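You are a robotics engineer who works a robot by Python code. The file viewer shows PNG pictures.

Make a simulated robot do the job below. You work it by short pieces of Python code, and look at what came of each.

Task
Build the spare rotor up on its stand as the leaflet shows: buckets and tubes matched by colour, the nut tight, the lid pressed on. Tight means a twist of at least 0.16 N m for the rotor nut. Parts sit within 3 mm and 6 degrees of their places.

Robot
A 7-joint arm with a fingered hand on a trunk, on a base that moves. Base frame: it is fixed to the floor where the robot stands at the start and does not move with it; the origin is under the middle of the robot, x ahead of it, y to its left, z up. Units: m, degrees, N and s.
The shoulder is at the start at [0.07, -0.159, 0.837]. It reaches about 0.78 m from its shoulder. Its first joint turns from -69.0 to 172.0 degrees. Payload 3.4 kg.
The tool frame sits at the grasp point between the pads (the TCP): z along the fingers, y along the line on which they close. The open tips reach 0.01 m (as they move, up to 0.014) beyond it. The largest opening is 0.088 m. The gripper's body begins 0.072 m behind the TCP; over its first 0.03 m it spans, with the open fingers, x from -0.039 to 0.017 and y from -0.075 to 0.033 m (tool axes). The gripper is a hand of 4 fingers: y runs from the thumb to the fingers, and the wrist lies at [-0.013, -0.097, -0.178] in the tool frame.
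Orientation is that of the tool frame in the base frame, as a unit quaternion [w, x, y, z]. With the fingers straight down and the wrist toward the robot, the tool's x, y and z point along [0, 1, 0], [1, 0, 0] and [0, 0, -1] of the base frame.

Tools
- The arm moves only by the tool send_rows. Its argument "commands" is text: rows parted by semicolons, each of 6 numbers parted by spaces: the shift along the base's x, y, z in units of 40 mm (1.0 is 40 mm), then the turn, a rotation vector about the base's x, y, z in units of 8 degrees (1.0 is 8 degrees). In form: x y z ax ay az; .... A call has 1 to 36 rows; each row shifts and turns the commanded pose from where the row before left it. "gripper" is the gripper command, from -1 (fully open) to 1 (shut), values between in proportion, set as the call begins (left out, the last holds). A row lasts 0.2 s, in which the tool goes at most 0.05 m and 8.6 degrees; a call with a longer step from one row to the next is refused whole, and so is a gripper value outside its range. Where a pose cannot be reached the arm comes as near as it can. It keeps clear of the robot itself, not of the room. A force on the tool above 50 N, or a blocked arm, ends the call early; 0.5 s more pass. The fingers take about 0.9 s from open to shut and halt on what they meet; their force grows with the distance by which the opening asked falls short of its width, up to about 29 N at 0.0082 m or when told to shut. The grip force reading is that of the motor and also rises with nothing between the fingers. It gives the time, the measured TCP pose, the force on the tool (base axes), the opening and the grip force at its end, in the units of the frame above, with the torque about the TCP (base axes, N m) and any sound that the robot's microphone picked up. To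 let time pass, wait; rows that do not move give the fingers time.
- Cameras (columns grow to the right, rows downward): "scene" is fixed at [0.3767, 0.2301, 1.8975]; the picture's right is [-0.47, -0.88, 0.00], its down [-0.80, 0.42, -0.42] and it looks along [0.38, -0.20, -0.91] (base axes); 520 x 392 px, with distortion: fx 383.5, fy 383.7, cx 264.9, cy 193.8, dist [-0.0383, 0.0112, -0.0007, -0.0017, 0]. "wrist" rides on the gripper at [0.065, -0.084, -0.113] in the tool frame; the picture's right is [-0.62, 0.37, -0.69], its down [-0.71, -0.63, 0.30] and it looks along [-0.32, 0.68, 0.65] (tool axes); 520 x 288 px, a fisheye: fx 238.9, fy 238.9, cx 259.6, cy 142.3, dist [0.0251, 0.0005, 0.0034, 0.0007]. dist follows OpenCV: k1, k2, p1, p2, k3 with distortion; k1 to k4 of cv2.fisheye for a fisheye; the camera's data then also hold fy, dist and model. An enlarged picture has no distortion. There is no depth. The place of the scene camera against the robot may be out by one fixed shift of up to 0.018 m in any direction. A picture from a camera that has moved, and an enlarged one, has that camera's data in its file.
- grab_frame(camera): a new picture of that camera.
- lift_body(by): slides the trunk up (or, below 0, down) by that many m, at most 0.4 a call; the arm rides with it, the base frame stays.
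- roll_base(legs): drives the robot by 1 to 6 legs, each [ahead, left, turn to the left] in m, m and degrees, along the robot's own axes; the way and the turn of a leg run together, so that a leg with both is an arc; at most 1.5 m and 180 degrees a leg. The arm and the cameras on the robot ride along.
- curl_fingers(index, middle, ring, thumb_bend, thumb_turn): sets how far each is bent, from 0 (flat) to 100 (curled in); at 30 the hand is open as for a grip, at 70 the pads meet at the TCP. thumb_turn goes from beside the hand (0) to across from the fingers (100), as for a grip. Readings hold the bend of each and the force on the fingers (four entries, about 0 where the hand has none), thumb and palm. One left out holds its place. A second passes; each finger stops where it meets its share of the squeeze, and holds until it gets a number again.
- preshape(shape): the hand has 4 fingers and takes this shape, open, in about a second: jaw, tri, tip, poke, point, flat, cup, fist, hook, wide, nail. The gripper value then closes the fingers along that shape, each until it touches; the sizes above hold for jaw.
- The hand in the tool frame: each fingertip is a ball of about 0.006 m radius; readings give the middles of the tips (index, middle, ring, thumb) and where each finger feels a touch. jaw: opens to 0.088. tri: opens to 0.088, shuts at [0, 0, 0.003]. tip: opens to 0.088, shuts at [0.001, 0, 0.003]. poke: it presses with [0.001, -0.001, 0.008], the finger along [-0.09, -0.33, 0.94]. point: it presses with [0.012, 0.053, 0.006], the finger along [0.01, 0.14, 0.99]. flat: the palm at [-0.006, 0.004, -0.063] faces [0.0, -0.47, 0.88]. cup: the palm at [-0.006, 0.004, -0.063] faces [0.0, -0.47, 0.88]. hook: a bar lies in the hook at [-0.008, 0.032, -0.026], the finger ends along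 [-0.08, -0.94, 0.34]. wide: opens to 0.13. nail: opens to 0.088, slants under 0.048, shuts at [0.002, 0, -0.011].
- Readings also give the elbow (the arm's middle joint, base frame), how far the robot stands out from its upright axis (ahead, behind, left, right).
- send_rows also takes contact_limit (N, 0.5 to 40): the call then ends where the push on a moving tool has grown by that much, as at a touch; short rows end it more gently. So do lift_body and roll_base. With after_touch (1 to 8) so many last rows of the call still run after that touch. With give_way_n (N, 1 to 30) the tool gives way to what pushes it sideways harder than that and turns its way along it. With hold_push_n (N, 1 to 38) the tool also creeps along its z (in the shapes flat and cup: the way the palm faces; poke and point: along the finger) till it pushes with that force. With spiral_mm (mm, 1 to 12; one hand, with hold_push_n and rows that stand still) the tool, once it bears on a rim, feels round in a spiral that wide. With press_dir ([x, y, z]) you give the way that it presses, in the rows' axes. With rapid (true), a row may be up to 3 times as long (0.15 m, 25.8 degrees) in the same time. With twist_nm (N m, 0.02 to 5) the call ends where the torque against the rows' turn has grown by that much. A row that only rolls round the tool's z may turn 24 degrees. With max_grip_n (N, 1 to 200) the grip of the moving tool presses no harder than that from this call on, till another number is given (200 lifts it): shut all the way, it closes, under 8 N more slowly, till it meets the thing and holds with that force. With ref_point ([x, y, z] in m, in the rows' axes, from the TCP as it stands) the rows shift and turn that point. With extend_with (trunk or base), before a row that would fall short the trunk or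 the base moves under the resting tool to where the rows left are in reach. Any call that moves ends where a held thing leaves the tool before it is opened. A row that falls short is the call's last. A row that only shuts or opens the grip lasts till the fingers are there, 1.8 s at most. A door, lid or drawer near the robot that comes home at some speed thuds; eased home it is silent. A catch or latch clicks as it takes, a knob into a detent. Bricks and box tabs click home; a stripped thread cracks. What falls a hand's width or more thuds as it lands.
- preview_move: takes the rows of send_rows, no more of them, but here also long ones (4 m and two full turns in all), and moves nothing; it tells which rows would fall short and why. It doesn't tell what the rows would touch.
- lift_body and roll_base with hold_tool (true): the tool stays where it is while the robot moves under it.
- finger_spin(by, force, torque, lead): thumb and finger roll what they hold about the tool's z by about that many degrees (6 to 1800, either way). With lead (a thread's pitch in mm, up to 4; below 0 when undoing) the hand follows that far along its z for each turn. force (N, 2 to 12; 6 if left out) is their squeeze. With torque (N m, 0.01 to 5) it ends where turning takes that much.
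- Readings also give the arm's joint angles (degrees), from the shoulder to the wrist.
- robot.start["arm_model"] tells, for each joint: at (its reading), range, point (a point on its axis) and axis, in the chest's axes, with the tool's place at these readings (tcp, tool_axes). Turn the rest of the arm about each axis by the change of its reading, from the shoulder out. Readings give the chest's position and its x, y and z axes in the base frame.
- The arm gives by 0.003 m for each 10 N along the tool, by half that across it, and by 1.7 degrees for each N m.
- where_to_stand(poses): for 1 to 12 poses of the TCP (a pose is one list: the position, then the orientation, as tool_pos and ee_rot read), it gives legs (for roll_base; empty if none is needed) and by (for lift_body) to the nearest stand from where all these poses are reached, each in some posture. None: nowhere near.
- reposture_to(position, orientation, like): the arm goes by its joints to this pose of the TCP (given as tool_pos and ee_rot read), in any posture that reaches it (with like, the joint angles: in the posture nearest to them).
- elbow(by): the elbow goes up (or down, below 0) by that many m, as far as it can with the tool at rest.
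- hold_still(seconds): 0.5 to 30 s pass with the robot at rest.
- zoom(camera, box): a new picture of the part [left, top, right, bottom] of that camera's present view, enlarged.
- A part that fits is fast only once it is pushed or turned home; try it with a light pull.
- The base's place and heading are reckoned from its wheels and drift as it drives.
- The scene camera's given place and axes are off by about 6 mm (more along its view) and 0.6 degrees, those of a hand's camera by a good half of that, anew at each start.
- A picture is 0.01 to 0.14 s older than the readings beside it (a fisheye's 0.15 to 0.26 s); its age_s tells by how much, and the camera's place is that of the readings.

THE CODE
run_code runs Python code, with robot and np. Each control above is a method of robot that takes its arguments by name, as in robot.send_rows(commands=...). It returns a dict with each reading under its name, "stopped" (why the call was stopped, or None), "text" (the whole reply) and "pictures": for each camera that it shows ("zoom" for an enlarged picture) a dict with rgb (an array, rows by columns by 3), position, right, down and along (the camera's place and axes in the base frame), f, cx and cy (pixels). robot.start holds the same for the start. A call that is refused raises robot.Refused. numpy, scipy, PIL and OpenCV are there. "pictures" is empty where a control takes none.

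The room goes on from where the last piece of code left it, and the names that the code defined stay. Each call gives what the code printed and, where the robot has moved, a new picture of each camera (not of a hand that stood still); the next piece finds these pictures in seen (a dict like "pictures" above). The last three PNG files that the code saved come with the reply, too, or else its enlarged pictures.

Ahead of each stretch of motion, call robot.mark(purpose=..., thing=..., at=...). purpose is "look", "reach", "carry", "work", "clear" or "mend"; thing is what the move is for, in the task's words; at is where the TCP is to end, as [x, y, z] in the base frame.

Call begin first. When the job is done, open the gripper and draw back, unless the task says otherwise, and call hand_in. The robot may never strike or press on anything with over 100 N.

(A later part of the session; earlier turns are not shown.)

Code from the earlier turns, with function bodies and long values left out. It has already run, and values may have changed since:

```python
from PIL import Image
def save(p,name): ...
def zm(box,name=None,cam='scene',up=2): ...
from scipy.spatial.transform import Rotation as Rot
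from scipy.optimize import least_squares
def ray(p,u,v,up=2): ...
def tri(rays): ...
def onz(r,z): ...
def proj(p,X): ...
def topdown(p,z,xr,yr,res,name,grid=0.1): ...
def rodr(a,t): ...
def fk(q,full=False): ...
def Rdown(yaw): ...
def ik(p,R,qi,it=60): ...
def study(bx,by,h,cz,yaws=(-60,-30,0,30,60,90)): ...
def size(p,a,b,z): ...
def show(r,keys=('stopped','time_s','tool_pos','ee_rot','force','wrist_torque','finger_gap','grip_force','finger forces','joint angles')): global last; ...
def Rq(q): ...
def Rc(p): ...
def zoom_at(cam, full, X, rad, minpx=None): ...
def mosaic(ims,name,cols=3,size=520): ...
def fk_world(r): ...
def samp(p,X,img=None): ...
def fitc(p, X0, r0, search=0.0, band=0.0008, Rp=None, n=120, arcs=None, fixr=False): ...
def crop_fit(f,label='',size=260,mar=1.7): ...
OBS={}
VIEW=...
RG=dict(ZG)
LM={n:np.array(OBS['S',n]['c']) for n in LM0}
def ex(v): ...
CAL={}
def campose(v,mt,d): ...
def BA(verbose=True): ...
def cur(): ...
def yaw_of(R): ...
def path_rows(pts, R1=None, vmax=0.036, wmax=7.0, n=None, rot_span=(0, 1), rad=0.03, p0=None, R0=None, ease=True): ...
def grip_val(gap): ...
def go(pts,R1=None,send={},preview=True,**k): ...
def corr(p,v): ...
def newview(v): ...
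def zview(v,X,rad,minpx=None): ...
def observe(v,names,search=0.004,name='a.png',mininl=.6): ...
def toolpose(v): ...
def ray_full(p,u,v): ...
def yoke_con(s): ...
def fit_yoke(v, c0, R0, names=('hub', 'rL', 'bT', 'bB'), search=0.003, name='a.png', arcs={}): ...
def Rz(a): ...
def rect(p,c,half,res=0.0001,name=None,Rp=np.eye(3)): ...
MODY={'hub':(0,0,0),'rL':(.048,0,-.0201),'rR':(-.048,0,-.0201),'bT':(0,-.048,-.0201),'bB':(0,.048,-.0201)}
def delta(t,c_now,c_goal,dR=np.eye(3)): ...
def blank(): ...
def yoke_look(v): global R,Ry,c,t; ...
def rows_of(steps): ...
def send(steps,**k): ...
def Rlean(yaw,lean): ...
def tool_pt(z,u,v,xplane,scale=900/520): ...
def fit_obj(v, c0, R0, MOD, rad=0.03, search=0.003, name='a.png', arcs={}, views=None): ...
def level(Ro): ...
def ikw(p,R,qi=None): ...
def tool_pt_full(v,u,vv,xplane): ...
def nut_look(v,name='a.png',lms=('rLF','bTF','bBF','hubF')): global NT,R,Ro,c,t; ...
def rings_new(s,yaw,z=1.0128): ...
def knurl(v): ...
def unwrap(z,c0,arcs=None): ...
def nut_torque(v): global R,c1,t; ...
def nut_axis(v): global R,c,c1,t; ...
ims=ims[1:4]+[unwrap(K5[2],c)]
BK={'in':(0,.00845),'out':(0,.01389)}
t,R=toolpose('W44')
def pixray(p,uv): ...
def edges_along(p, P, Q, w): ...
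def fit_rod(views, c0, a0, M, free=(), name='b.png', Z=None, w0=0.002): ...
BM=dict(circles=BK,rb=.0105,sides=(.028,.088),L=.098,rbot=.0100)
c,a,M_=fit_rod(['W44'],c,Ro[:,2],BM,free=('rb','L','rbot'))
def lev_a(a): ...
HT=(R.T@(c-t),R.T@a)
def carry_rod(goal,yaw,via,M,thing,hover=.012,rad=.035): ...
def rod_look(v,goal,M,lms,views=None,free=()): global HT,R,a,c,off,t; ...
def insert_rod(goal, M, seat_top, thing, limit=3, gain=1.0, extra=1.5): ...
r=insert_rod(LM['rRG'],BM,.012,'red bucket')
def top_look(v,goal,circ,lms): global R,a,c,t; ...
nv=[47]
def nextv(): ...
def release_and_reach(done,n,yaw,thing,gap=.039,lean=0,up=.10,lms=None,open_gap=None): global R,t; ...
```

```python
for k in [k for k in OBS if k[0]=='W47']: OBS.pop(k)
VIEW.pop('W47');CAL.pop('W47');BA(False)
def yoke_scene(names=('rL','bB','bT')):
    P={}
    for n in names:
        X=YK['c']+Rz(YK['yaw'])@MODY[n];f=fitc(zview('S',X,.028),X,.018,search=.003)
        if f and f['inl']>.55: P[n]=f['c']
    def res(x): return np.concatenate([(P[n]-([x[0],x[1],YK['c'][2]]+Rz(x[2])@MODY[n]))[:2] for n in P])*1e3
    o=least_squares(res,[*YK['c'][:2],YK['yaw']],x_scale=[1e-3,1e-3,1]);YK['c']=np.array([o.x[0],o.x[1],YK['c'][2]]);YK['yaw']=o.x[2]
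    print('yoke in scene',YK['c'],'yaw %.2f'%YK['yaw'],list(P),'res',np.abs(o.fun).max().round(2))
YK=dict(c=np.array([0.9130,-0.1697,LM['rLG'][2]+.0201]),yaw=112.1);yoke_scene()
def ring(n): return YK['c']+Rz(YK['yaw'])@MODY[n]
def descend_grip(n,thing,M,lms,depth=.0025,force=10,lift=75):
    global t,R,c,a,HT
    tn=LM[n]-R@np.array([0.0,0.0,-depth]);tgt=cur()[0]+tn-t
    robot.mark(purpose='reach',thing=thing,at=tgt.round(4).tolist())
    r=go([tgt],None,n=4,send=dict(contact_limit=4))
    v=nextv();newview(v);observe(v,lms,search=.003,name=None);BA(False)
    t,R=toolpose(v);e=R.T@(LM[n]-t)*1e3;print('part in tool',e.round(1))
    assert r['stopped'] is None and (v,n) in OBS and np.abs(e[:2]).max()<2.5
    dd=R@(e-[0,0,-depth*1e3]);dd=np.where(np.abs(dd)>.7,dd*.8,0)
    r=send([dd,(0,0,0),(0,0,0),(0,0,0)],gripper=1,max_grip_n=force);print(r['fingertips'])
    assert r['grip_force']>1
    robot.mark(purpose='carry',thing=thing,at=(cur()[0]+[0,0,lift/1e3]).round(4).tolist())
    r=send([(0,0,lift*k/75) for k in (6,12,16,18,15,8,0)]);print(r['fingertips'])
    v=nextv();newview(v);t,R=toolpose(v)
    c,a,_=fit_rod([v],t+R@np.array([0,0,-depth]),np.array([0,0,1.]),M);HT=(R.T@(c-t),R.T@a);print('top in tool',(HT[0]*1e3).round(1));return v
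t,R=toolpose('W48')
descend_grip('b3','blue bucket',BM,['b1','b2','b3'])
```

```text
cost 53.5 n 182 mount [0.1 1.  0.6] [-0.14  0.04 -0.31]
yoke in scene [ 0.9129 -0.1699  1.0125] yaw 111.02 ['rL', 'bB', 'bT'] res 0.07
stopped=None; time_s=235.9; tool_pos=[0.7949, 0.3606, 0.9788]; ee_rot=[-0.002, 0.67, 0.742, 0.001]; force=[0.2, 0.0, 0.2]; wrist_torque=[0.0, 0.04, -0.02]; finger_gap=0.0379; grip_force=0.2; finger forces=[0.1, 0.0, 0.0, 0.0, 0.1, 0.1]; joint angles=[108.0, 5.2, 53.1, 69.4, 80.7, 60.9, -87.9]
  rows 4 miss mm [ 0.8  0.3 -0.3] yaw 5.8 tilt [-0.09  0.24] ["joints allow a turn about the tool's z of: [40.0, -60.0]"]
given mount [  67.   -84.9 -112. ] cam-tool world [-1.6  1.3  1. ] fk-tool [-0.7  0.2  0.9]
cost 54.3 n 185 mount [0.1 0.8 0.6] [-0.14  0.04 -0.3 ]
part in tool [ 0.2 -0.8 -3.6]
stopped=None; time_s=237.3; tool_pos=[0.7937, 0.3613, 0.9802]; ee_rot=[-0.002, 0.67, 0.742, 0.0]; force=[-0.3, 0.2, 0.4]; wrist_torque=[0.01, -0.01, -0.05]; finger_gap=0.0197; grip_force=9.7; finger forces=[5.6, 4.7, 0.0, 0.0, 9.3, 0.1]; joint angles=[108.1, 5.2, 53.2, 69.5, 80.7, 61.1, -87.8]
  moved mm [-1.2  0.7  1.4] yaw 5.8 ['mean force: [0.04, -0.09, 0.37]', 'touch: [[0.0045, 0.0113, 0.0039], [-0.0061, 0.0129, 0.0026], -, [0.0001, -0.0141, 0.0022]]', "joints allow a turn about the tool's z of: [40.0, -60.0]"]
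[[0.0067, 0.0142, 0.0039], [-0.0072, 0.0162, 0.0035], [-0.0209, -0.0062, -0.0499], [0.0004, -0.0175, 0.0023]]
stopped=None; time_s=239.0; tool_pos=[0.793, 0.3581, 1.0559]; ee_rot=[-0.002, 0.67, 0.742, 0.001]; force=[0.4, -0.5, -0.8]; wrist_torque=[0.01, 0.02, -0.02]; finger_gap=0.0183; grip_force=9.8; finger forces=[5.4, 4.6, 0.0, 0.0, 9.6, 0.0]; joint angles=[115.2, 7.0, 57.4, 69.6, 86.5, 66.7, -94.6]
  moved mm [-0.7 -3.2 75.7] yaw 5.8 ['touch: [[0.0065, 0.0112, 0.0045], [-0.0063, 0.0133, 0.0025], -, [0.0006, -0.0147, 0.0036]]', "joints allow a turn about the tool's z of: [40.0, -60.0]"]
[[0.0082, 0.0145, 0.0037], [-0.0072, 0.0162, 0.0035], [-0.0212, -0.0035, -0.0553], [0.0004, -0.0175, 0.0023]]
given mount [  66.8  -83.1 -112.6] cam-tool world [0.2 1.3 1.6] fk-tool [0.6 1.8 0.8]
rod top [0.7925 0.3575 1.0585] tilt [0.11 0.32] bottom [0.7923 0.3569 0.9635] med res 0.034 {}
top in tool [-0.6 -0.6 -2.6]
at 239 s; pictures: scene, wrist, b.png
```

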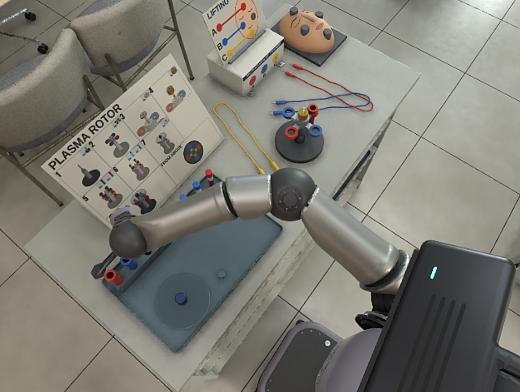

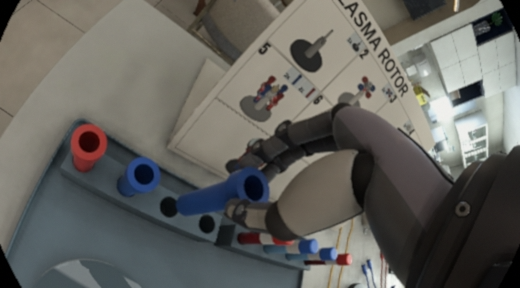

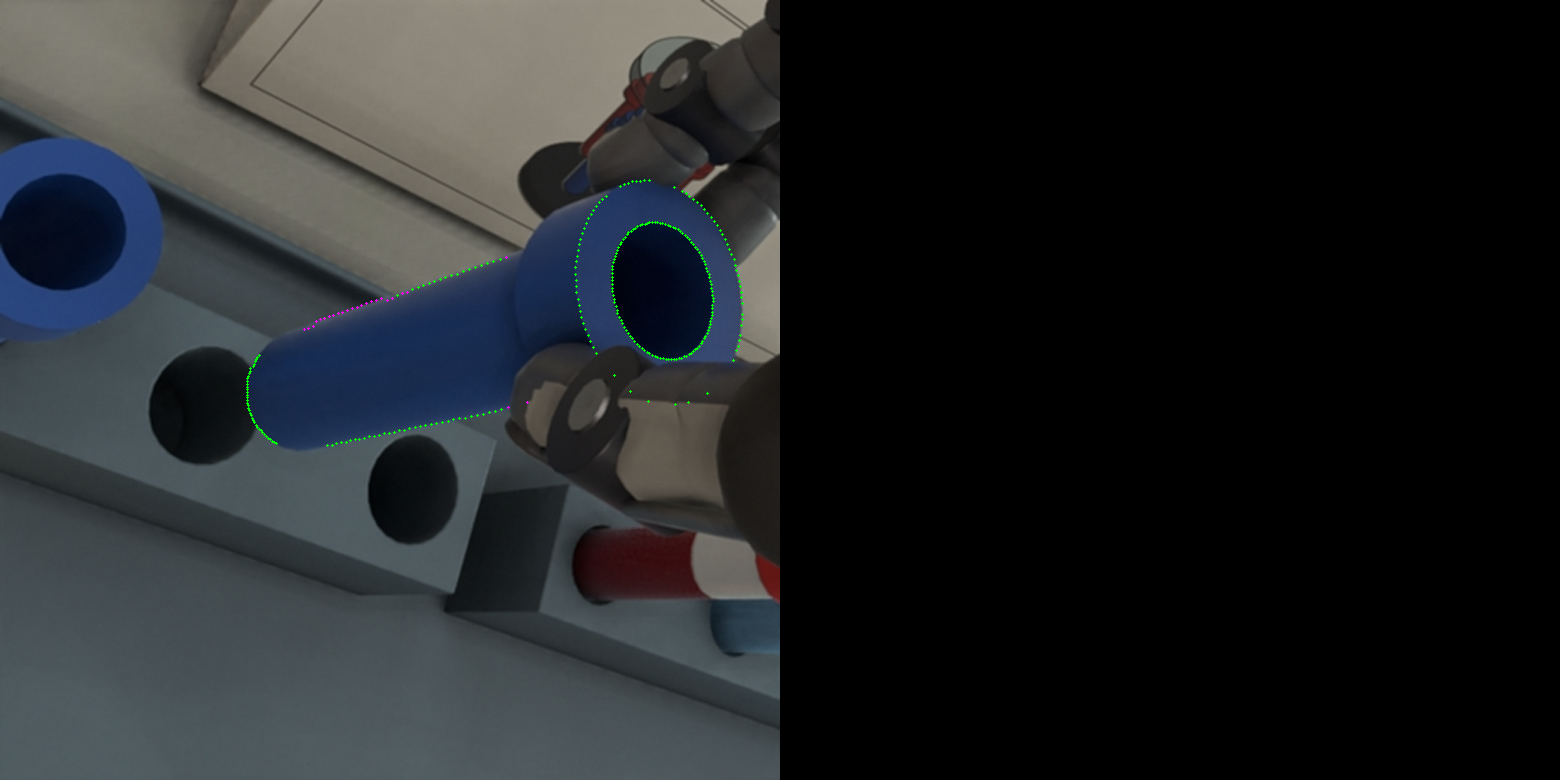

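```python
def view_by_yoke(v,names,name='a.png'):
    newview(v);c1,R1=fit_yoke(v,YK['c'],Rz(YK['yaw']),names=names,name=name,search=.003)
    rv=Rot.from_matrix(Rz(YK['yaw'])@R1.T).as_rotvec()*[.5,.5,1];t0=np.array(VIEW[v]['r']['tool_pos']);m1=c1+R1@[0,0,-.02]
    CAL[v]=np.r_[YK['c']+[0,0,-.02]+ex(rv)@(t0-m1)-t0,rv];VIEW[v]['skip']=True;print('view shift',(CAL[v][:3]*1e3).round(1),np.degrees(rv).round(2))
_BA=BA
def BA(verbose=True):
    sk={v:VIEW.pop(v) for v in list(VIEW) if VIEW[v].get('skip') or not any(k[0]==v for k in OBS)}
    try: _BA(verbose)
    finally: VIEW.update(sk)
def rod_look2(goalf,M,names,views=None,free=(),scene=None):
    global t,R,c,a,HT,off
    if scene: yoke_scene(scene)
    v=nextv();view_by_yoke(v,names);goal=goalf()
    t,R=toolpose(v);c,a,M_=fit_rod([v]+(views or []),t+R@HT[0],R@HT[1],M,free=free);HT=(R.T@(c-t),R.T@a)
    off=c-M_['L']*a-np.array(goal);print(v,'top in tool',(HT[0]*1e3).round(1),'bottom - goal',(off*1e3).round(2),'top - goal',((c-goal)*1e3).round(2));return v
carry_rod(ring('bT'),-25,[[0.794,0.35,1.14],1.135],BM,'blue bucket',hover=.010)
v=rod_look2(lambda:ring('bT'),BM,('rL','rLi','bB','bBi','bT'),scene=('rL','bB'))
mosaic([zview(v,ring('bT')+[0,0,.02],.05),zview('S',ring('bT')+[0,0,.04],.07)],'c.png',2,780)
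```

```text
stopped=None; time_s=243.4; tool_pos=[0.9589, -0.1527, 1.0938]; ee_rot=[-0.003, 0.843, 0.538, 0.003]; force=[-0.6, 0.5, -0.8]; wrist_torque=[-0.03, 0.04, -0.01]; finger_gap=0.0177; grip_force=10.2; finger forces=[5.8, 5.2, 0.0, 0.1, 10.3, 0.0]; joint angles=[135.3, 66.7, 40.8, 71.8, 77.5, 66.4, -123.2]
miss [ 0.5 -0.3 -1. ] [[0.0074, 0.0134, 0.0041], [-0.0072, 0.0162, 0.0035], [-0.0212, -0.0035, -0.0553], [0.0004, -0.0175, 0.0023]]
yoke in scene [ 0.9128 -0.1697  1.0125] yaw 111.10 ['rL', 'bB'] res 0.02
given mount [  66.2  -84.1 -113.6] cam-tool world [-0.2  0.8  2.6] fk-tool [-0.6  1.3  2.6]
yoke [ 0.9129 -0.1713  1.0098] red axis 110.86 tilt [-0.25 -0.93] med res 0.042
view shift [-0.   2.3  2.4] [-0.47  0.13  0.24]
rod top [ 0.9579 -0.1507  1.0987] tilt [-0.18  0.45] bottom [ 0.9582 -0.1515  1.0037] med res 0.031 {}
W51 top in tool [-0.7 -0.7 -2.6] bottom - goal [ 0.65  0.97 11.38] top - goal [  0.34   1.71 106.38]
at 243 s; pictures: scene, wrist, a.png, b.png, c.png
```

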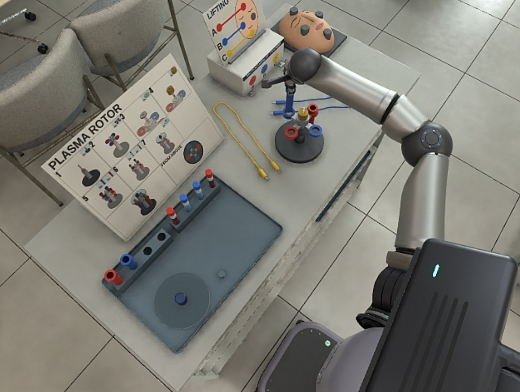

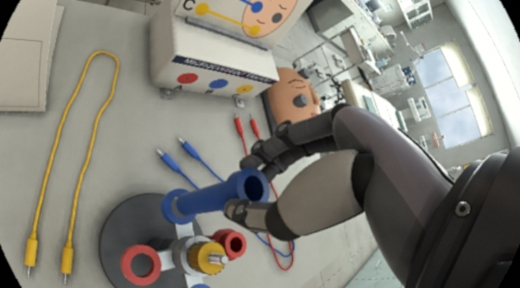

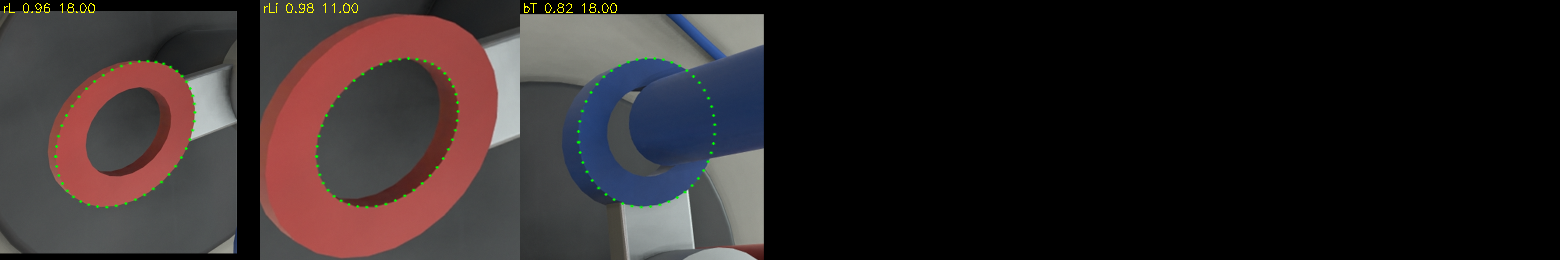

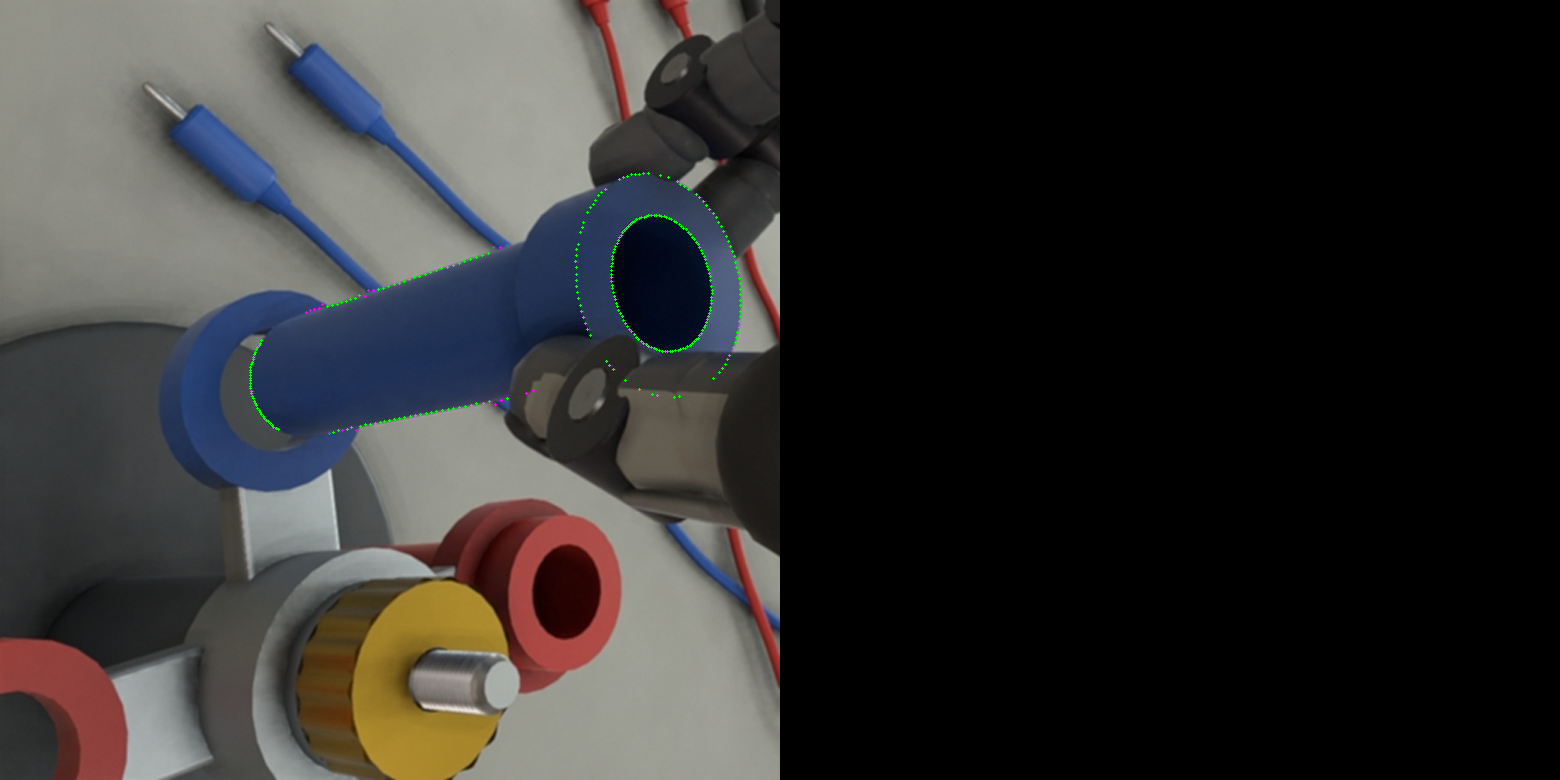

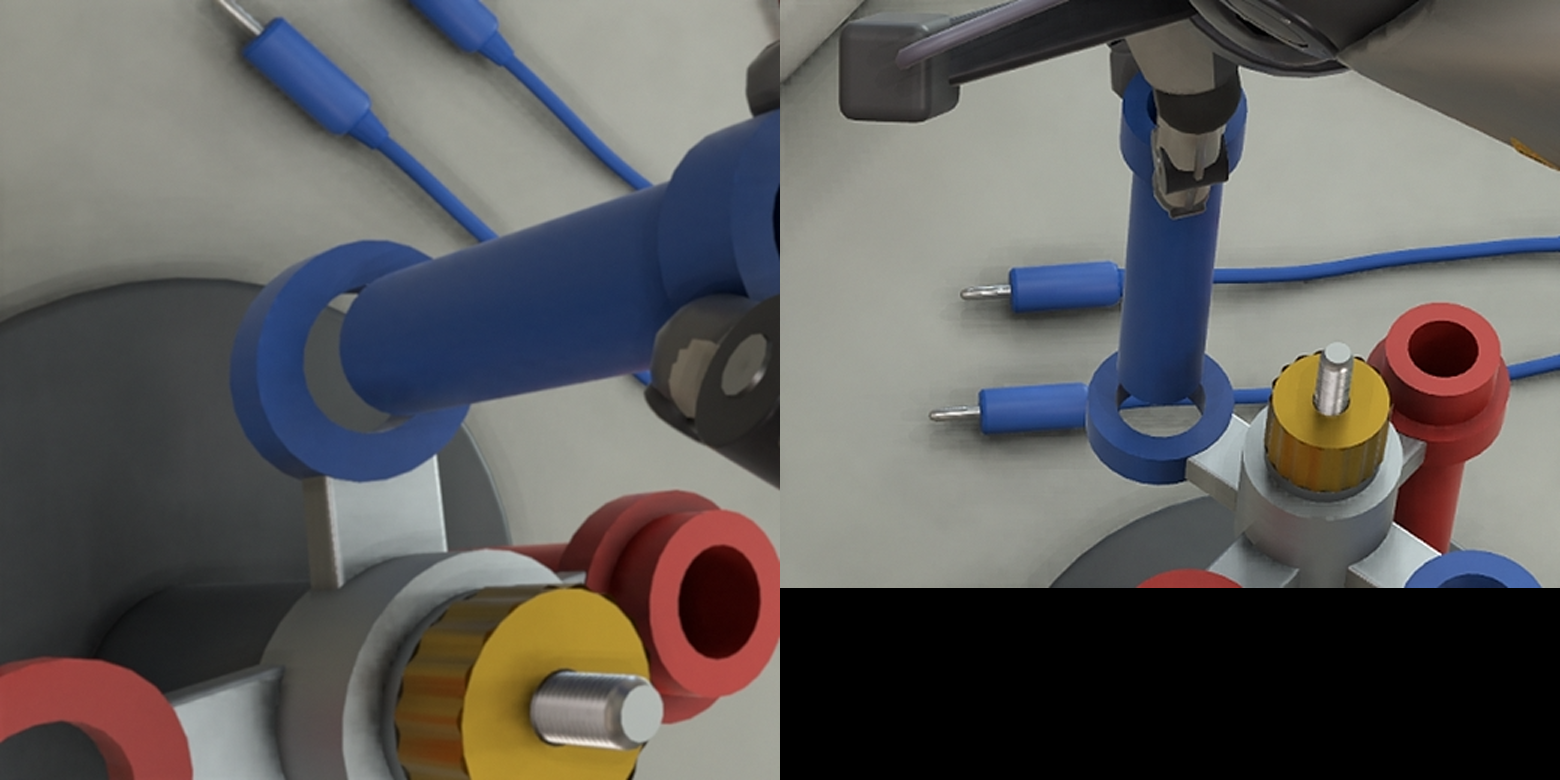

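```python
DZ_STUD=LM['stud'][2]-(LM['rLG'][2]+.0201);print(DZ_STUD)
PLACED={}
def circles_now(names):
    C={}
    for n in names:
        if n in MODY and n!='hub': C[n]=(ring(n),.018,1)
        elif n[:-1] in MODY and n[-1]=='i': C[n]=(ring(n[:-1]),.01097,1)
        elif n=='stud': C[n]=(YK['c']+[0,0,DZ_STUD],.003,2)
        elif n=='nut': C[n]=(YK['c']+[0,0,.0203],.013655,3)
        elif n in PLACED: C[n]=(ring(n[:2])+PLACED[n],.00845,1.5)
    return C
def view_by_yoke(v,names,name='a.png',fresh=True):
    if fresh: newview(v)
    VIEW[v]['skip']=True;CAL[v]=np.zeros(6);C=circles_now(names);Z={n:zview(v,C[n][0],C[n][1]*1.3+.007) for n in C};Z={n:z for n,z in Z.items() if z is not None}
    for it in range(2):
        F={n:fitc(corr(Z[n],v),C[n][0],C[n][1],search=.0035 if it==0 else 0,band=.0006) for n in Z};F={n:f for n,f in F.items() if f and f['inl']>.5};ob=[]
        for n,f in F.items():
            p=f['pic'];d=f['c']-p['position'];D=np.linalg.norm(d);ob.append((n,Rc(p).T@d/D,f['r']/D))
        def res(x,pr=False):
            tt,RR=campose(v,CAL['mount'],x);o=[x[:3]/.002,x[3:]/np.radians([.15,.15,.6])]
            for n,dc,ar in ob:
                X=RR.T@(C[n][0]-tt);D=np.linalg.norm(X);s=.00012*C[n][2]
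                o+=[(X-dc*D)/s,[(ar*D-C[n][1])/.0001]]
                if pr: print('  ',n,round(F[n]['inl'],2),((X-dc*D)*1e3).round(2),round((ar*D-C[n][1])*1e3,2))
            return np.concatenate(o)
        o=least_squares(res,CAL[v],x_scale=1e-3,loss='soft_l1',f_scale=2);CAL[v]=o.x
    res(o.x,True);print('view shift',(o.x[:3]*1e3).round(1),np.degrees(o.x[3:]).round(2))
    if name: mosaic([crop_fit(f,n) for n,f in F.items()],name,6,260)
view_by_yoke(v,('rL','rLi','bT','stud','nut'),fresh=False)
t,R=toolpose(v)
for vs in ([v],[v,'S']):
    c,a,_=fit_rod(vs,t+R@HT[0],R@HT[1],BM);off=c-BM['L']*a-ring('bT');print(vs,(off*1e3).round(2),((c-ring('bT'))*1e3).round(2))
```

```text
0.03825922966791073
   rL 0.98 [-0. -0.  0.] -0.04
   rLi 0.98 [ 0.    0.01 -0.  ] 0.03
   bT 0.88 [-0.    0.01 -0.  ] -0.1
   stud 0.95 [ 0.06 -0.05  0.03] -0.01
   nut 0.88 [-0.15 -0.05 -0.  ] 0.04
view shift [-0.2  1.3  2. ] [0.02 0.03 0.16]
rod top [ 0.9577 -0.1516  1.0985] tilt [-0.31 -0.04] bottom [ 0.9582 -0.1516  1.0035] med res 0.031 {}
['W51'] [ 0.59  0.88 11.14] [  0.08   0.81 106.14]
rod top [ 0.9578 -0.1518  1.0983] tilt [-0.24 -0.07] bottom [ 0.9582 -0.1517  1.0033] med res 0.05 {}
['W51', 'S'] [ 0.58  0.73 10.92] [  0.19   0.63 105.92]
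at 243 s; pictures: a.png, b.png
```

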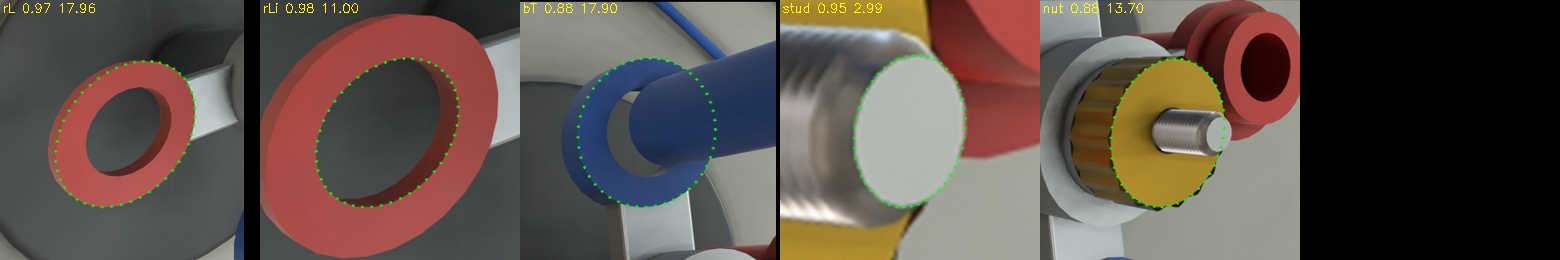

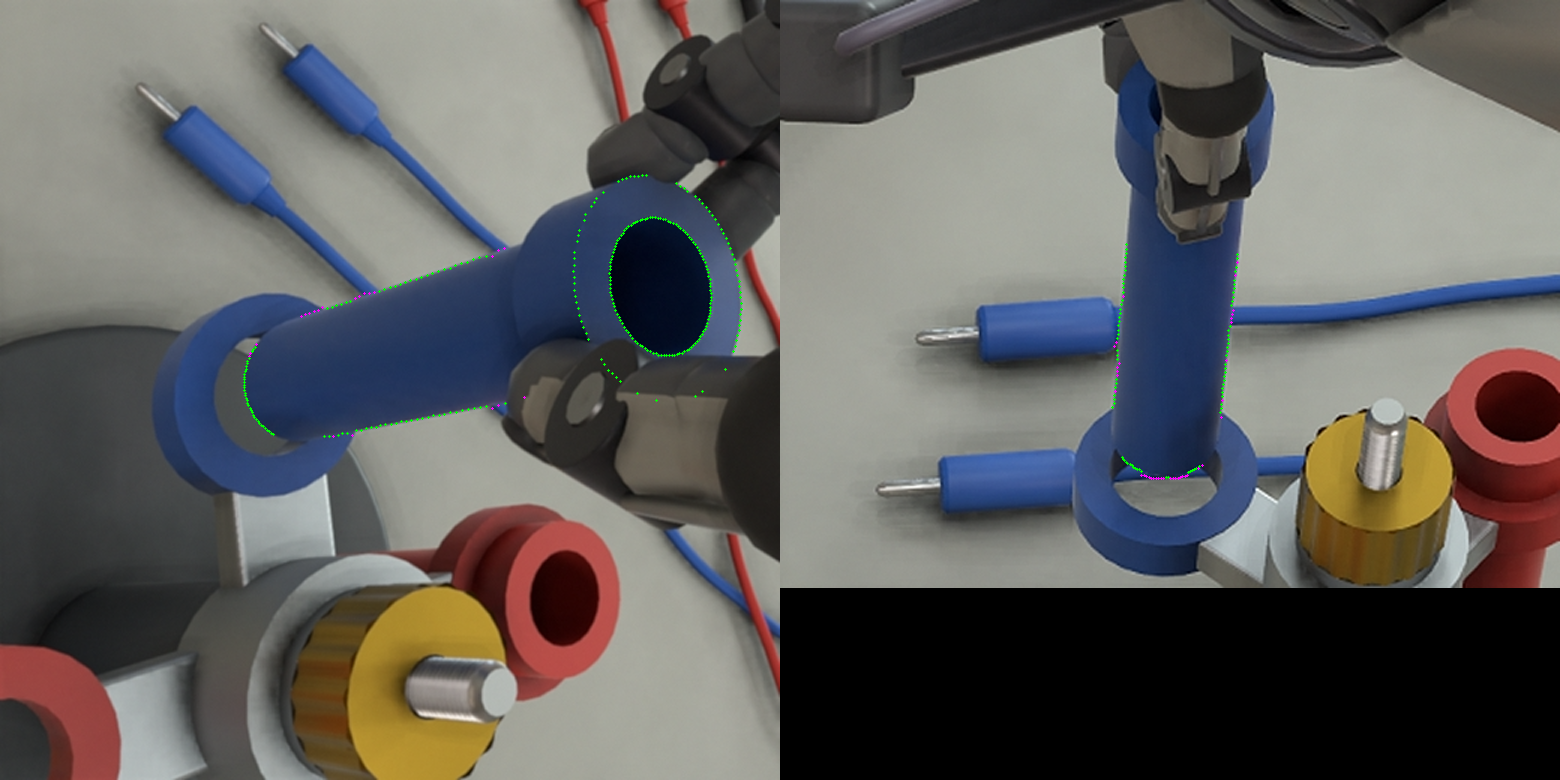

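```python
def insert_rod(goal,M,seat_top,thing,limit=3,gain=1.0,extra=1.5,nudge=(0,0)):
    ob=off*1e3;ot=(c-goal)*1e3;depth=ot[2]-seat_top*1e3
    steps=[(-gain*ob[0],-gain*ob[1],-1.5),(0,0,-2.5)];done=4
    while done<ob[2]+6: steps.append((0,0,-3));done+=3
    rest=depth+extra-done;n=int(np.ceil(rest/5));dx=(ob-ot)[:2]*min(1,rest/(M['L']*1e3))
    for i in range(n):
        k=np.array(nudge)/4*(n-5<=i<n-1);steps.append((dx[0]/n+k[0],dx[1]/n+k[1],-rest/n))
    robot.mark(purpose='carry',thing=thing,at=(cur()[0]+[(nudge[0]-ot[0])/1e3,(nudge[1]-ot[1])/1e3,-depth/1e3]).round(4).tolist())
    return send(steps,contact_limit=limit)
def top_look(goalf,circ,names,scene=None):
    global t,R,c,a
    if scene: yoke_scene(scene)
    v=nextv();view_by_yoke(v,names);goal=goalf()
    t,R=toolpose(v);c,Ro=fit_obj(v,t+R@HT[0],np.eye(3),circ,name='b.png');a=Ro[:,2];print(v,'top in tool',(R.T@(c-t)*1e3).round(1),'top - goal',((c-goal)*1e3).round(2));return v
r=insert_rod(ring('bT'),BM,.012,'blue bucket',nudge=(-1.1,2.9));print(r['fingertips'])
v=top_look(lambda:ring('bT'),BK,('rL','rLi','stud','nut'),scene=('rL','bB'))
```

```text
stopped=stopped in row 23: the force on the tool changed by as much as was asked; the commanded pose now lies on the row's line, as far along as the tool got; time_s=248.9; tool_pos=[0.9577, -0.1498, 1.0012]; ee_rot=[-0.003, 0.843, 0.538, 0.003]; force=[0.1, 0.3, 1.4]; wrist_torque=[0.0, 0.02, 0.02]; finger_gap=0.0187; grip_force=10.2; finger forces=[6.3, 5.4, 0.0, 0.0, 9.8, 0.0]; joint angles=[125.8, 67.7, 36.9, 75.0, 73.3, 55.1, -113.4]
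  moved mm [ -1.2   2.9 -92.6] yaw -24.9 ['touch: [[0.0059, 0.0111, 0.0034], [-0.0056, 0.0132, 0.0034], -, [0.0001, -0.0134, 0.0016]]', "joints allow a turn about the tool's z of: [70.0, -30.0]", "stopped in row 23: the force on the tool changed by as much as was asked; the commanded pose now lies on the row's line, as far along as the tool got"]
[[0.0074, 0.0134, 0.0041], [-0.0072, 0.0162, 0.0035], [-0.0212, -0.0035, -0.0553], [0.0006, -0.0167, 0.002]]
yoke in scene [ 0.9128 -0.1697  1.0125] yaw 114.48 ['rL', 'bB'] res 0.09
given mount [  66.8  -84.7 -112.3] cam-tool world [-0.5  1.6  1.3] fk-tool [-1.   2.   1.8]
   stud 0.84 [ 0.08 -0.01 -0.03] -0.05
   nut 0.84 [-0.22  0.01  0.04] 0.01
view shift [-0.4  1.1 -0.2] [ 0.   -0.   -0.09]
object [ 0.9563 -0.149   1.0043] tilt [ 0.87 -0.  ] med res 0.027 {('W52', 'in'): np.float64(8.44), ('W52', 'out'): np.float64(13.91)}
W52 top in tool [-0.7 -0.8 -3.3] top - goal [-0.18  0.77 11.91]
at 249 s; pictures: scene, wrist, a.png, b.png
```

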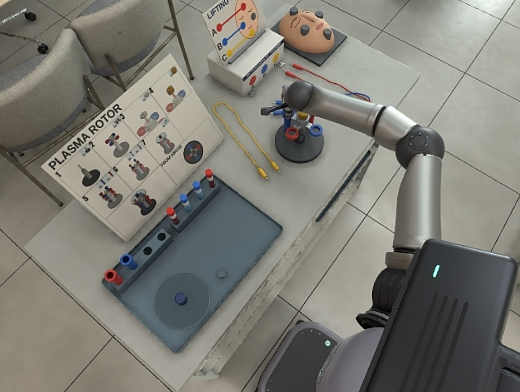

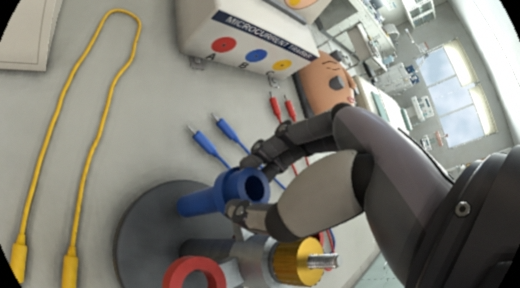

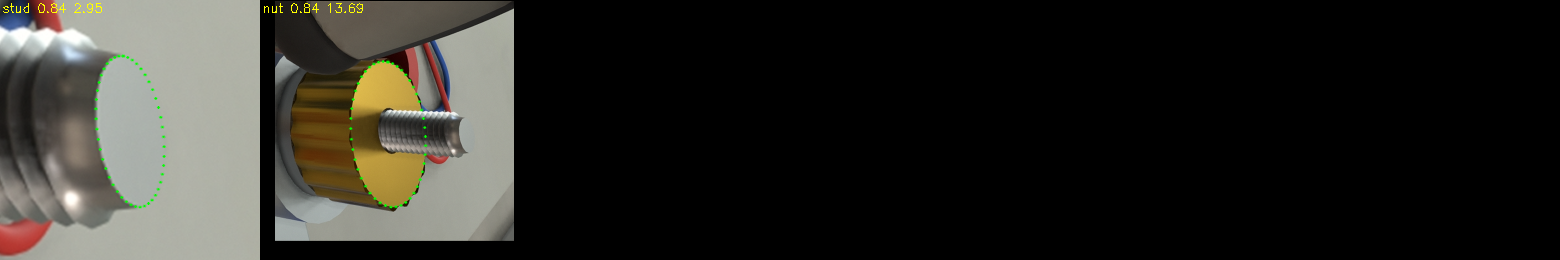

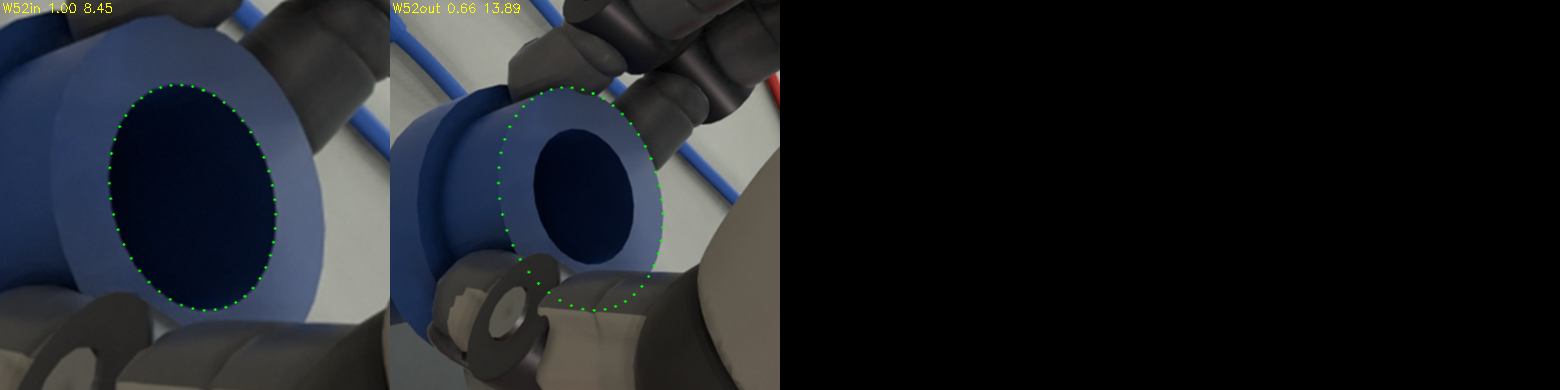

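```python
cn=YK['c']+[0,0,.0203]
ims=ims[1:4]+[unwrap(zview(v,cn,.025),cn)];Image.fromarray(np.vstack(ims)).save('a.png')
mosaic([zview(v,cn-[0,0,.012],.028)],'b.png',1,900)
```

```text
[ 0.9128 -0.17    1.0328] 0.013693490773354343 0.8583333333333333
at 249 s; pictures: a.png, b.png
```

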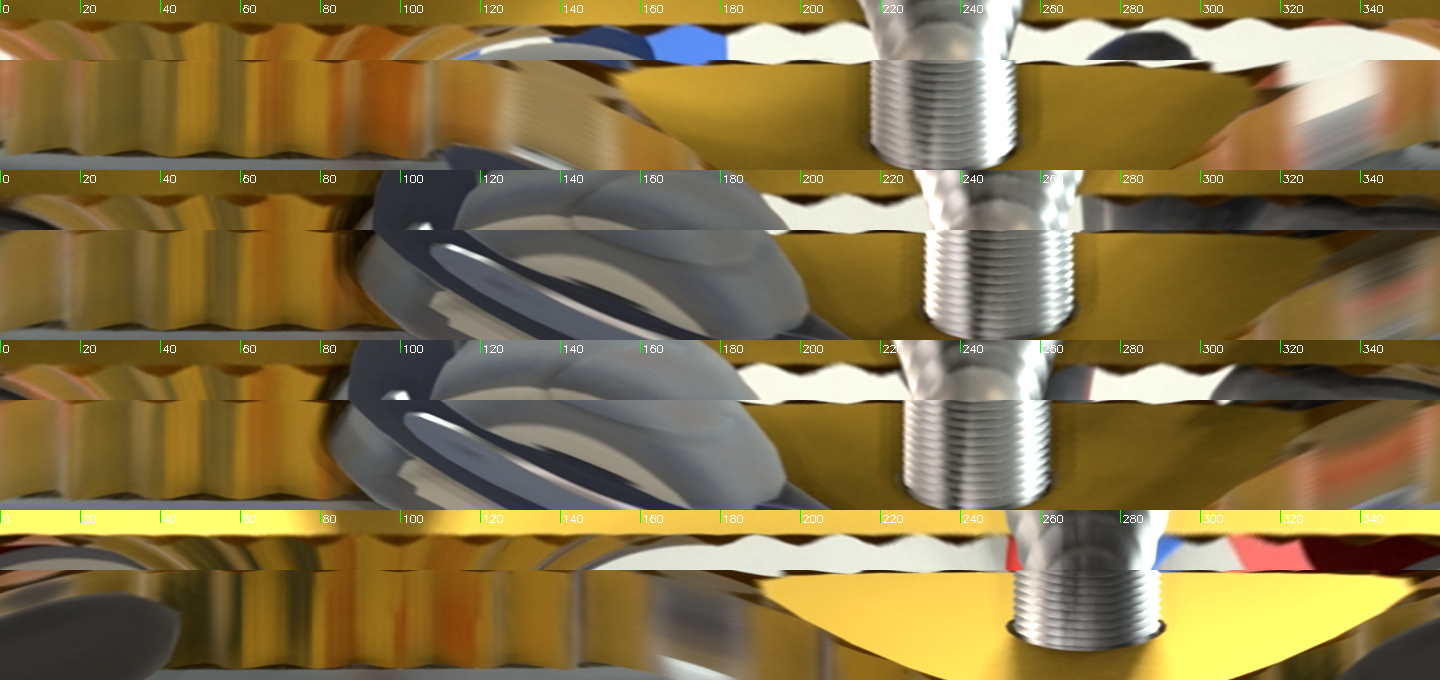

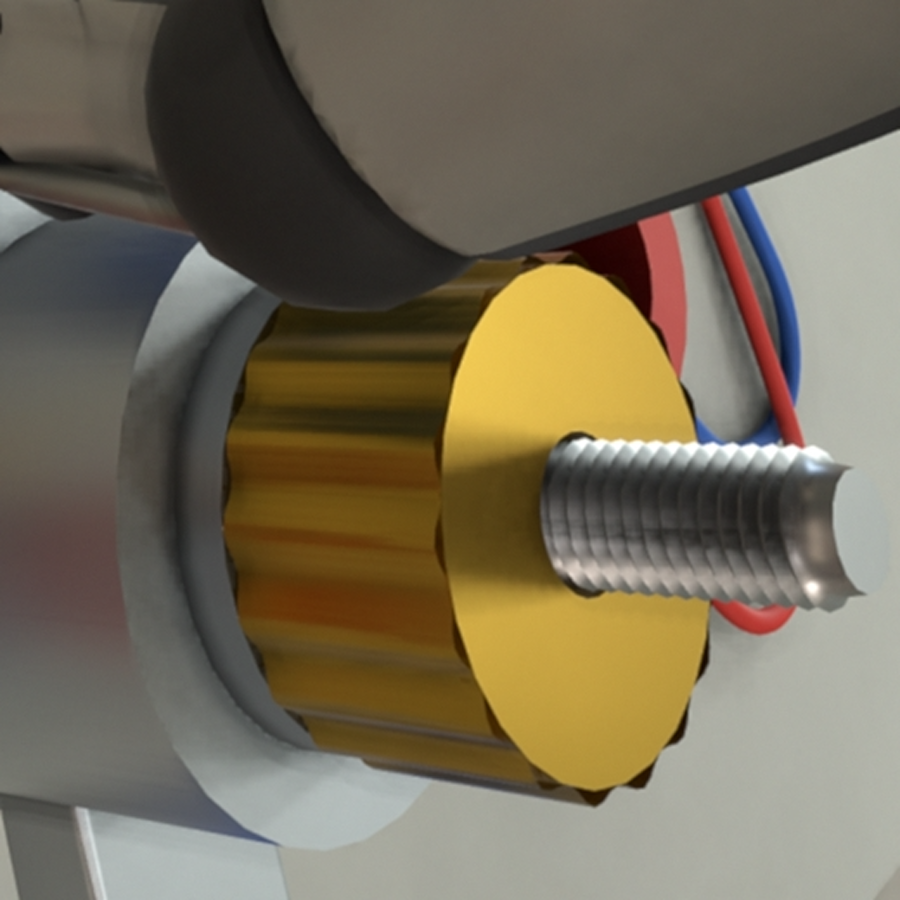

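```python
v=release_and_reach('blue bucket','b2',10,'blue bucket',lms=['b1','b2'])
yoke_scene(('rL','bB'))
for n in ('rR','bT'):
    X=ring(n)+[0,0,.012];f=fitc(zview('S',X,.022),X,.00845,search=.002);PLACED[n+'b']=f['c']-ring(n);print(n,(PLACED[n+'b']*1e3).round(2),round(f['r']*1e3,2),f['inl'])
zm([268,95,340,165],'b.png')
```

```text
stopped=None; time_s=250.2; tool_pos=[0.9578, -0.1497, 1.0009]; ee_rot=[-0.003, 0.843, 0.537, 0.003]; force=[0.3, -0.7, 0.6]; wrist_torque=[-0.01, -0.02, 0.0]; finger_gap=0.0387; grip_force=0.0; finger forces=[0.0, 0.0, 0.0, 0.0, 0.0, 0.0]; joint angles=[125.8, 67.7, 36.9, 75.0, 73.3, 55.1, -113.4]
  moved mm [ 0.1  0.1 -0.3] yaw -25.0 ['mean force: [0.0, -0.25, 0.53]', "joints allow a turn about the tool's z of: [70.0, -30.0]"]
stopped=None; time_s=254.7; tool_pos=[0.7709, 0.4086, 1.0042]; ee_rot=[0.0, 0.642, 0.767, -0.004]; force=[-0.1, 0.0, 0.1]; wrist_torque=[-0.01, -0.03, 0.0]; finger_gap=0.039; grip_force=0.1; finger forces=[0.0, 0.0, 0.0, 0.0, 0.1, 0.0]; joint angles=[107.3, -2.5, 56.8, 59.9, 84.6, 63.3, -95.6]
miss [-3.9  2.4 -0.2] [[0.0072, 0.0254, 0.0031], [-0.0068, 0.0262, 0.0026], [-0.0211, -0.0054, -0.0473], [0.0002, -0.0259, 0.0028]]
given mount [  66.3  -83.2 -113.1] cam-tool world [0.2 0.8 2.1] fk-tool [-0.6  0.8  2.1]
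cost 57.0 n 187 mount [-0.1  0.9  0.7] [-0.15  0.03 -0.31]
W53 seen ['b1', 'b2'] part in tool [-2.7  2.  23.6] view [ 1.4 -0.1  1.6]
yoke in scene [ 0.9124 -0.1697  1.0125] yaw 114.25 ['rL', 'bB'] res 0.04
rR [ 0.2  -0.59 12.  ] 8.48 1.0
bT [-0.03  0.69 12.  ] 8.46 1.0
at 255 s; pictures: scene, wrist, a.png, b.png
```

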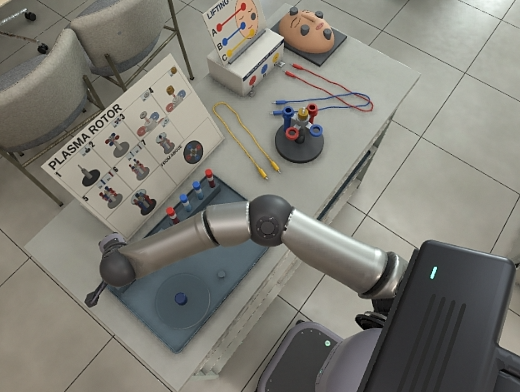

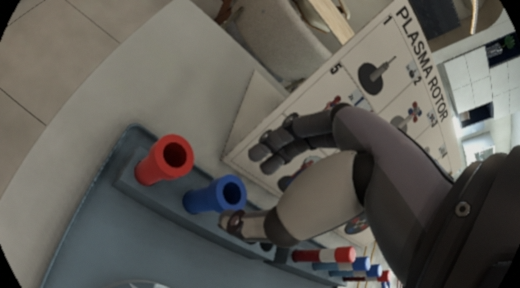

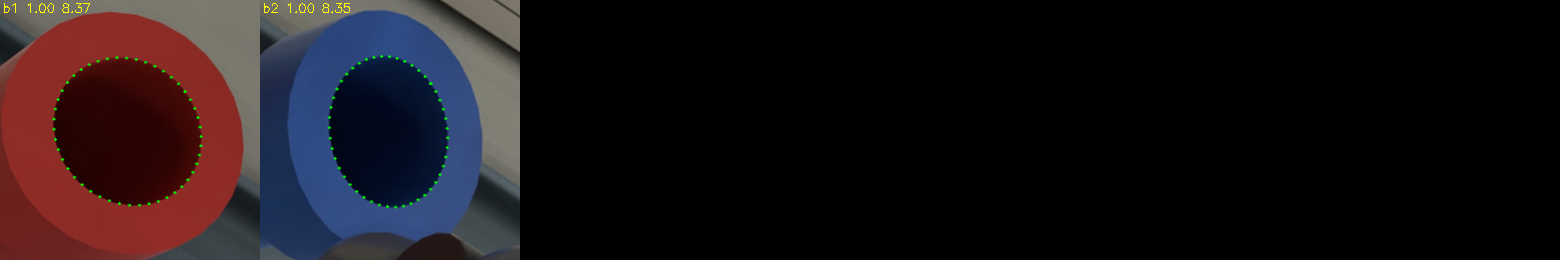

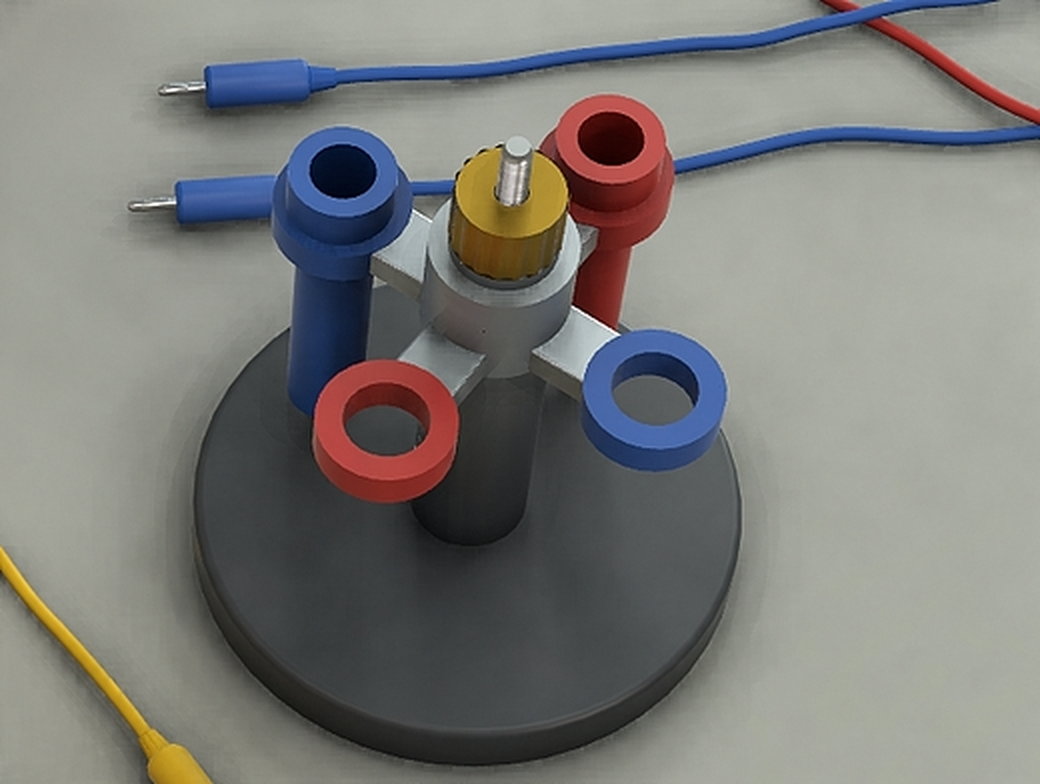

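```python
f=fitc(zview('S',LM['stud'],.012,minpx=10),LM['stud'],.003,search=.001,band=.0005);STUD=f['c'].copy();print(STUD,LM['stud'],f['r'])
_cn=circles_now
def circles_now(names):
    C=_cn(names)
    if 'stud' in C: C['stud']=(STUD,.003,2)
    if 'nut' in C: C['nut']=(STUD+[0,0,.0203-DZ_STUD],.013655,3)
    return C
t,R=toolpose(v)
descend_grip('b2','blue bucket',BM,['b1','b2'])
carry_rod(ring('bB'),-33,[[0.776,0.39,1.14],1.135],BM,'blue bucket',hover=.008)
v=rod_look2(lambda:ring('bB'),BM,('rL','rLi','bB','bTb','rRb','stud','nut'),scene=('rL','bB'),views=['S'])
```

```text
[ 0.9126 -0.1699  1.0507] [ 0.9128 -0.1699  1.0507] 0.002955989188937969
stopped=None; time_s=256.6; tool_pos=[0.7746, 0.4062, 0.9797]; ee_rot=[0.001, 0.642, 0.767, -0.003]; force=[-0.7, -0.4, 0.4]; wrist_torque=[-0.04, 0.01, 0.02]; finger_gap=0.039; grip_force=0.0; finger forces=[0.0, 0.1, 0.0, 0.0, 0.1, 0.1]; joint angles=[104.8, -2.6, 55.1, 59.9, 82.7, 61.1, -93.7]
  rows 4 miss mm [1.4 0.1 1.6] yaw 10.1 tilt [-0.13 -0.34] ["joints allow a turn about the tool's z of: [30.0, -50.0]"]
given mount [  64.9  -83.8 -111.5] cam-tool world [-0.2 -0.6  0.5] fk-tool [-1.9  0.   0. ]
cost 57.2 n 189 mount [-0.1  0.9  0.6] [-0.15  0.03 -0.31]
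part in tool [-0.1 -0.  -3. ]
stopped=None; time_s=258.6; tool_pos=[0.7745, 0.4062, 0.9794]; ee_rot=[0.0, 0.642, 0.767, -0.004]; force=[0.6, 0.4, -0.5]; wrist_torque=[-0.06, 0.0, 0.01]; finger_gap=0.0213; grip_force=10.1; finger forces=[4.5, 5.3, 0.0, 0.1, 9.3, 0.0]; joint angles=[104.8, -2.6, 55.1, 59.9, 82.7, 61.1, -93.7]
  moved mm [-0.1  0.  -0.3] yaw 10.1 ['mean force: [-0.03, 0.19, -0.1]', 'touch: [[0.0053, 0.0122, 0.0023], [-0.0044, 0.0138, 0.0032], -, [0.0001, -0.0126, 0.0019]]', "joints allow a turn about the tool's z of: [30.0, -50.0]"]
[[0.0066, 0.0152, 0.0034], [-0.007, 0.0173, 0.0037], [-0.021, -0.005, -0.0528], [0.0011, -0.0171, 0.0023]]
stopped=None; time_s=260.6; tool_pos=[0.7775, 0.4056, 1.0539]; ee_rot=[0.0, 0.642, 0.767, -0.004]; force=[-1.4, 0.5, -1.0]; wrist_torque=[0.02, 0.0, 0.0]; finger_gap=0.0212; grip_force=9.4; finger forces=[4.5, 5.5, 0.0, 0.0, 9.4, 0.0]; joint angles=[111.6, -1.1, 59.6, 59.5, 87.7, 66.7, -100.2]
  moved mm [ 3.  -0.6 74.5] yaw 10.1 ['touch: [[0.0052, 0.0135, 0.0029], [-0.0045, 0.0142, 0.003], -, [-0.0001, -0.0129, 0.0019]]', "joints allow a turn about the tool's z of: [30.0, -50.0]"]
[[0.0066, 0.0152, 0.0034], [-0.007, 0.0173, 0.0037], [-0.0208, -0.004, -0.0546], [0.0011, -0.0171, 0.0023]]
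given mount [  65.9  -84.7 -111.7] cam-tool world [-1.2  0.1  0.7] fk-tool [-3.2  0.6  0.8]
rod top [0.7781 0.4061 1.0581] tilt [0.34 0.16] bottom [0.7776 0.4058 0.9631] med res 0.029 {}
top in tool [ 0.3  0.7 -4.2]
stopped=None; time_s=265.4; tool_pos=[0.8664, -0.1921, 1.0898]; ee_rot=[0.003, 0.878, 0.478, -0.002]; force=[-0.5, 0.1, -0.4]; wrist_torque=[-0.02, 0.01, -0.03]; finger_gap=0.0206; grip_force=10.0; finger forces=[5.0, 5.0, 0.0, 0.1, 9.3, 0.0]; joint angles=[155.2, 92.0, 39.5, 99.0, 56.0, 89.6, -116.2]
miss [-1.5 -2.8 -1.4] [[0.0066, 0.0152, 0.0034], [-0.007, 0.0173, 0.0037], [-0.0208, -0.004, -0.0546], [0.0009, -0.0172, 0.0018]]
yoke in scene [ 0.9124 -0.1697  1.0125] yaw 114.22 ['rL', 'bB'] res 0.04
given mount [  65.6  -84.7 -112.2] cam-tool world [-1.   0.8  1.2] fk-tool [-1.1  0.2  2.3]
   rL 0.96 [0.02 0.05 0.01] -0.06
   rLi 1.0 [-0.04  0.01 -0.03] 0.03
   bB 0.83 [-0.   -0.06  0.01] -0.07
   bTb 1.0 [ 0.1  -0.09  0.03] 0.04
   rRb 1.0 [0.01 0.06 0.  ] 0.0
   stud 0.97 [-0.04  0.01 -0.01] -0.02
   nut 0.89 [-0.23  0.1  -0.07] 0.03
view shift [-1.3  0.4  0.5] [-0.01 -0.03  0.03]
rod top [ 0.8661 -0.1916  1.0946] tilt [-0.03  0.45] bottom [ 0.8662 -0.1924  0.9996] med res 0.028 {}
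W56 top in tool [ 0.6  0.8 -4.3] bottom - goal [-2.42 -2.96  7.21] top - goal [ -2.47  -2.22 102.21]
at 265 s; pictures: scene, wrist, a.png, b.png
```

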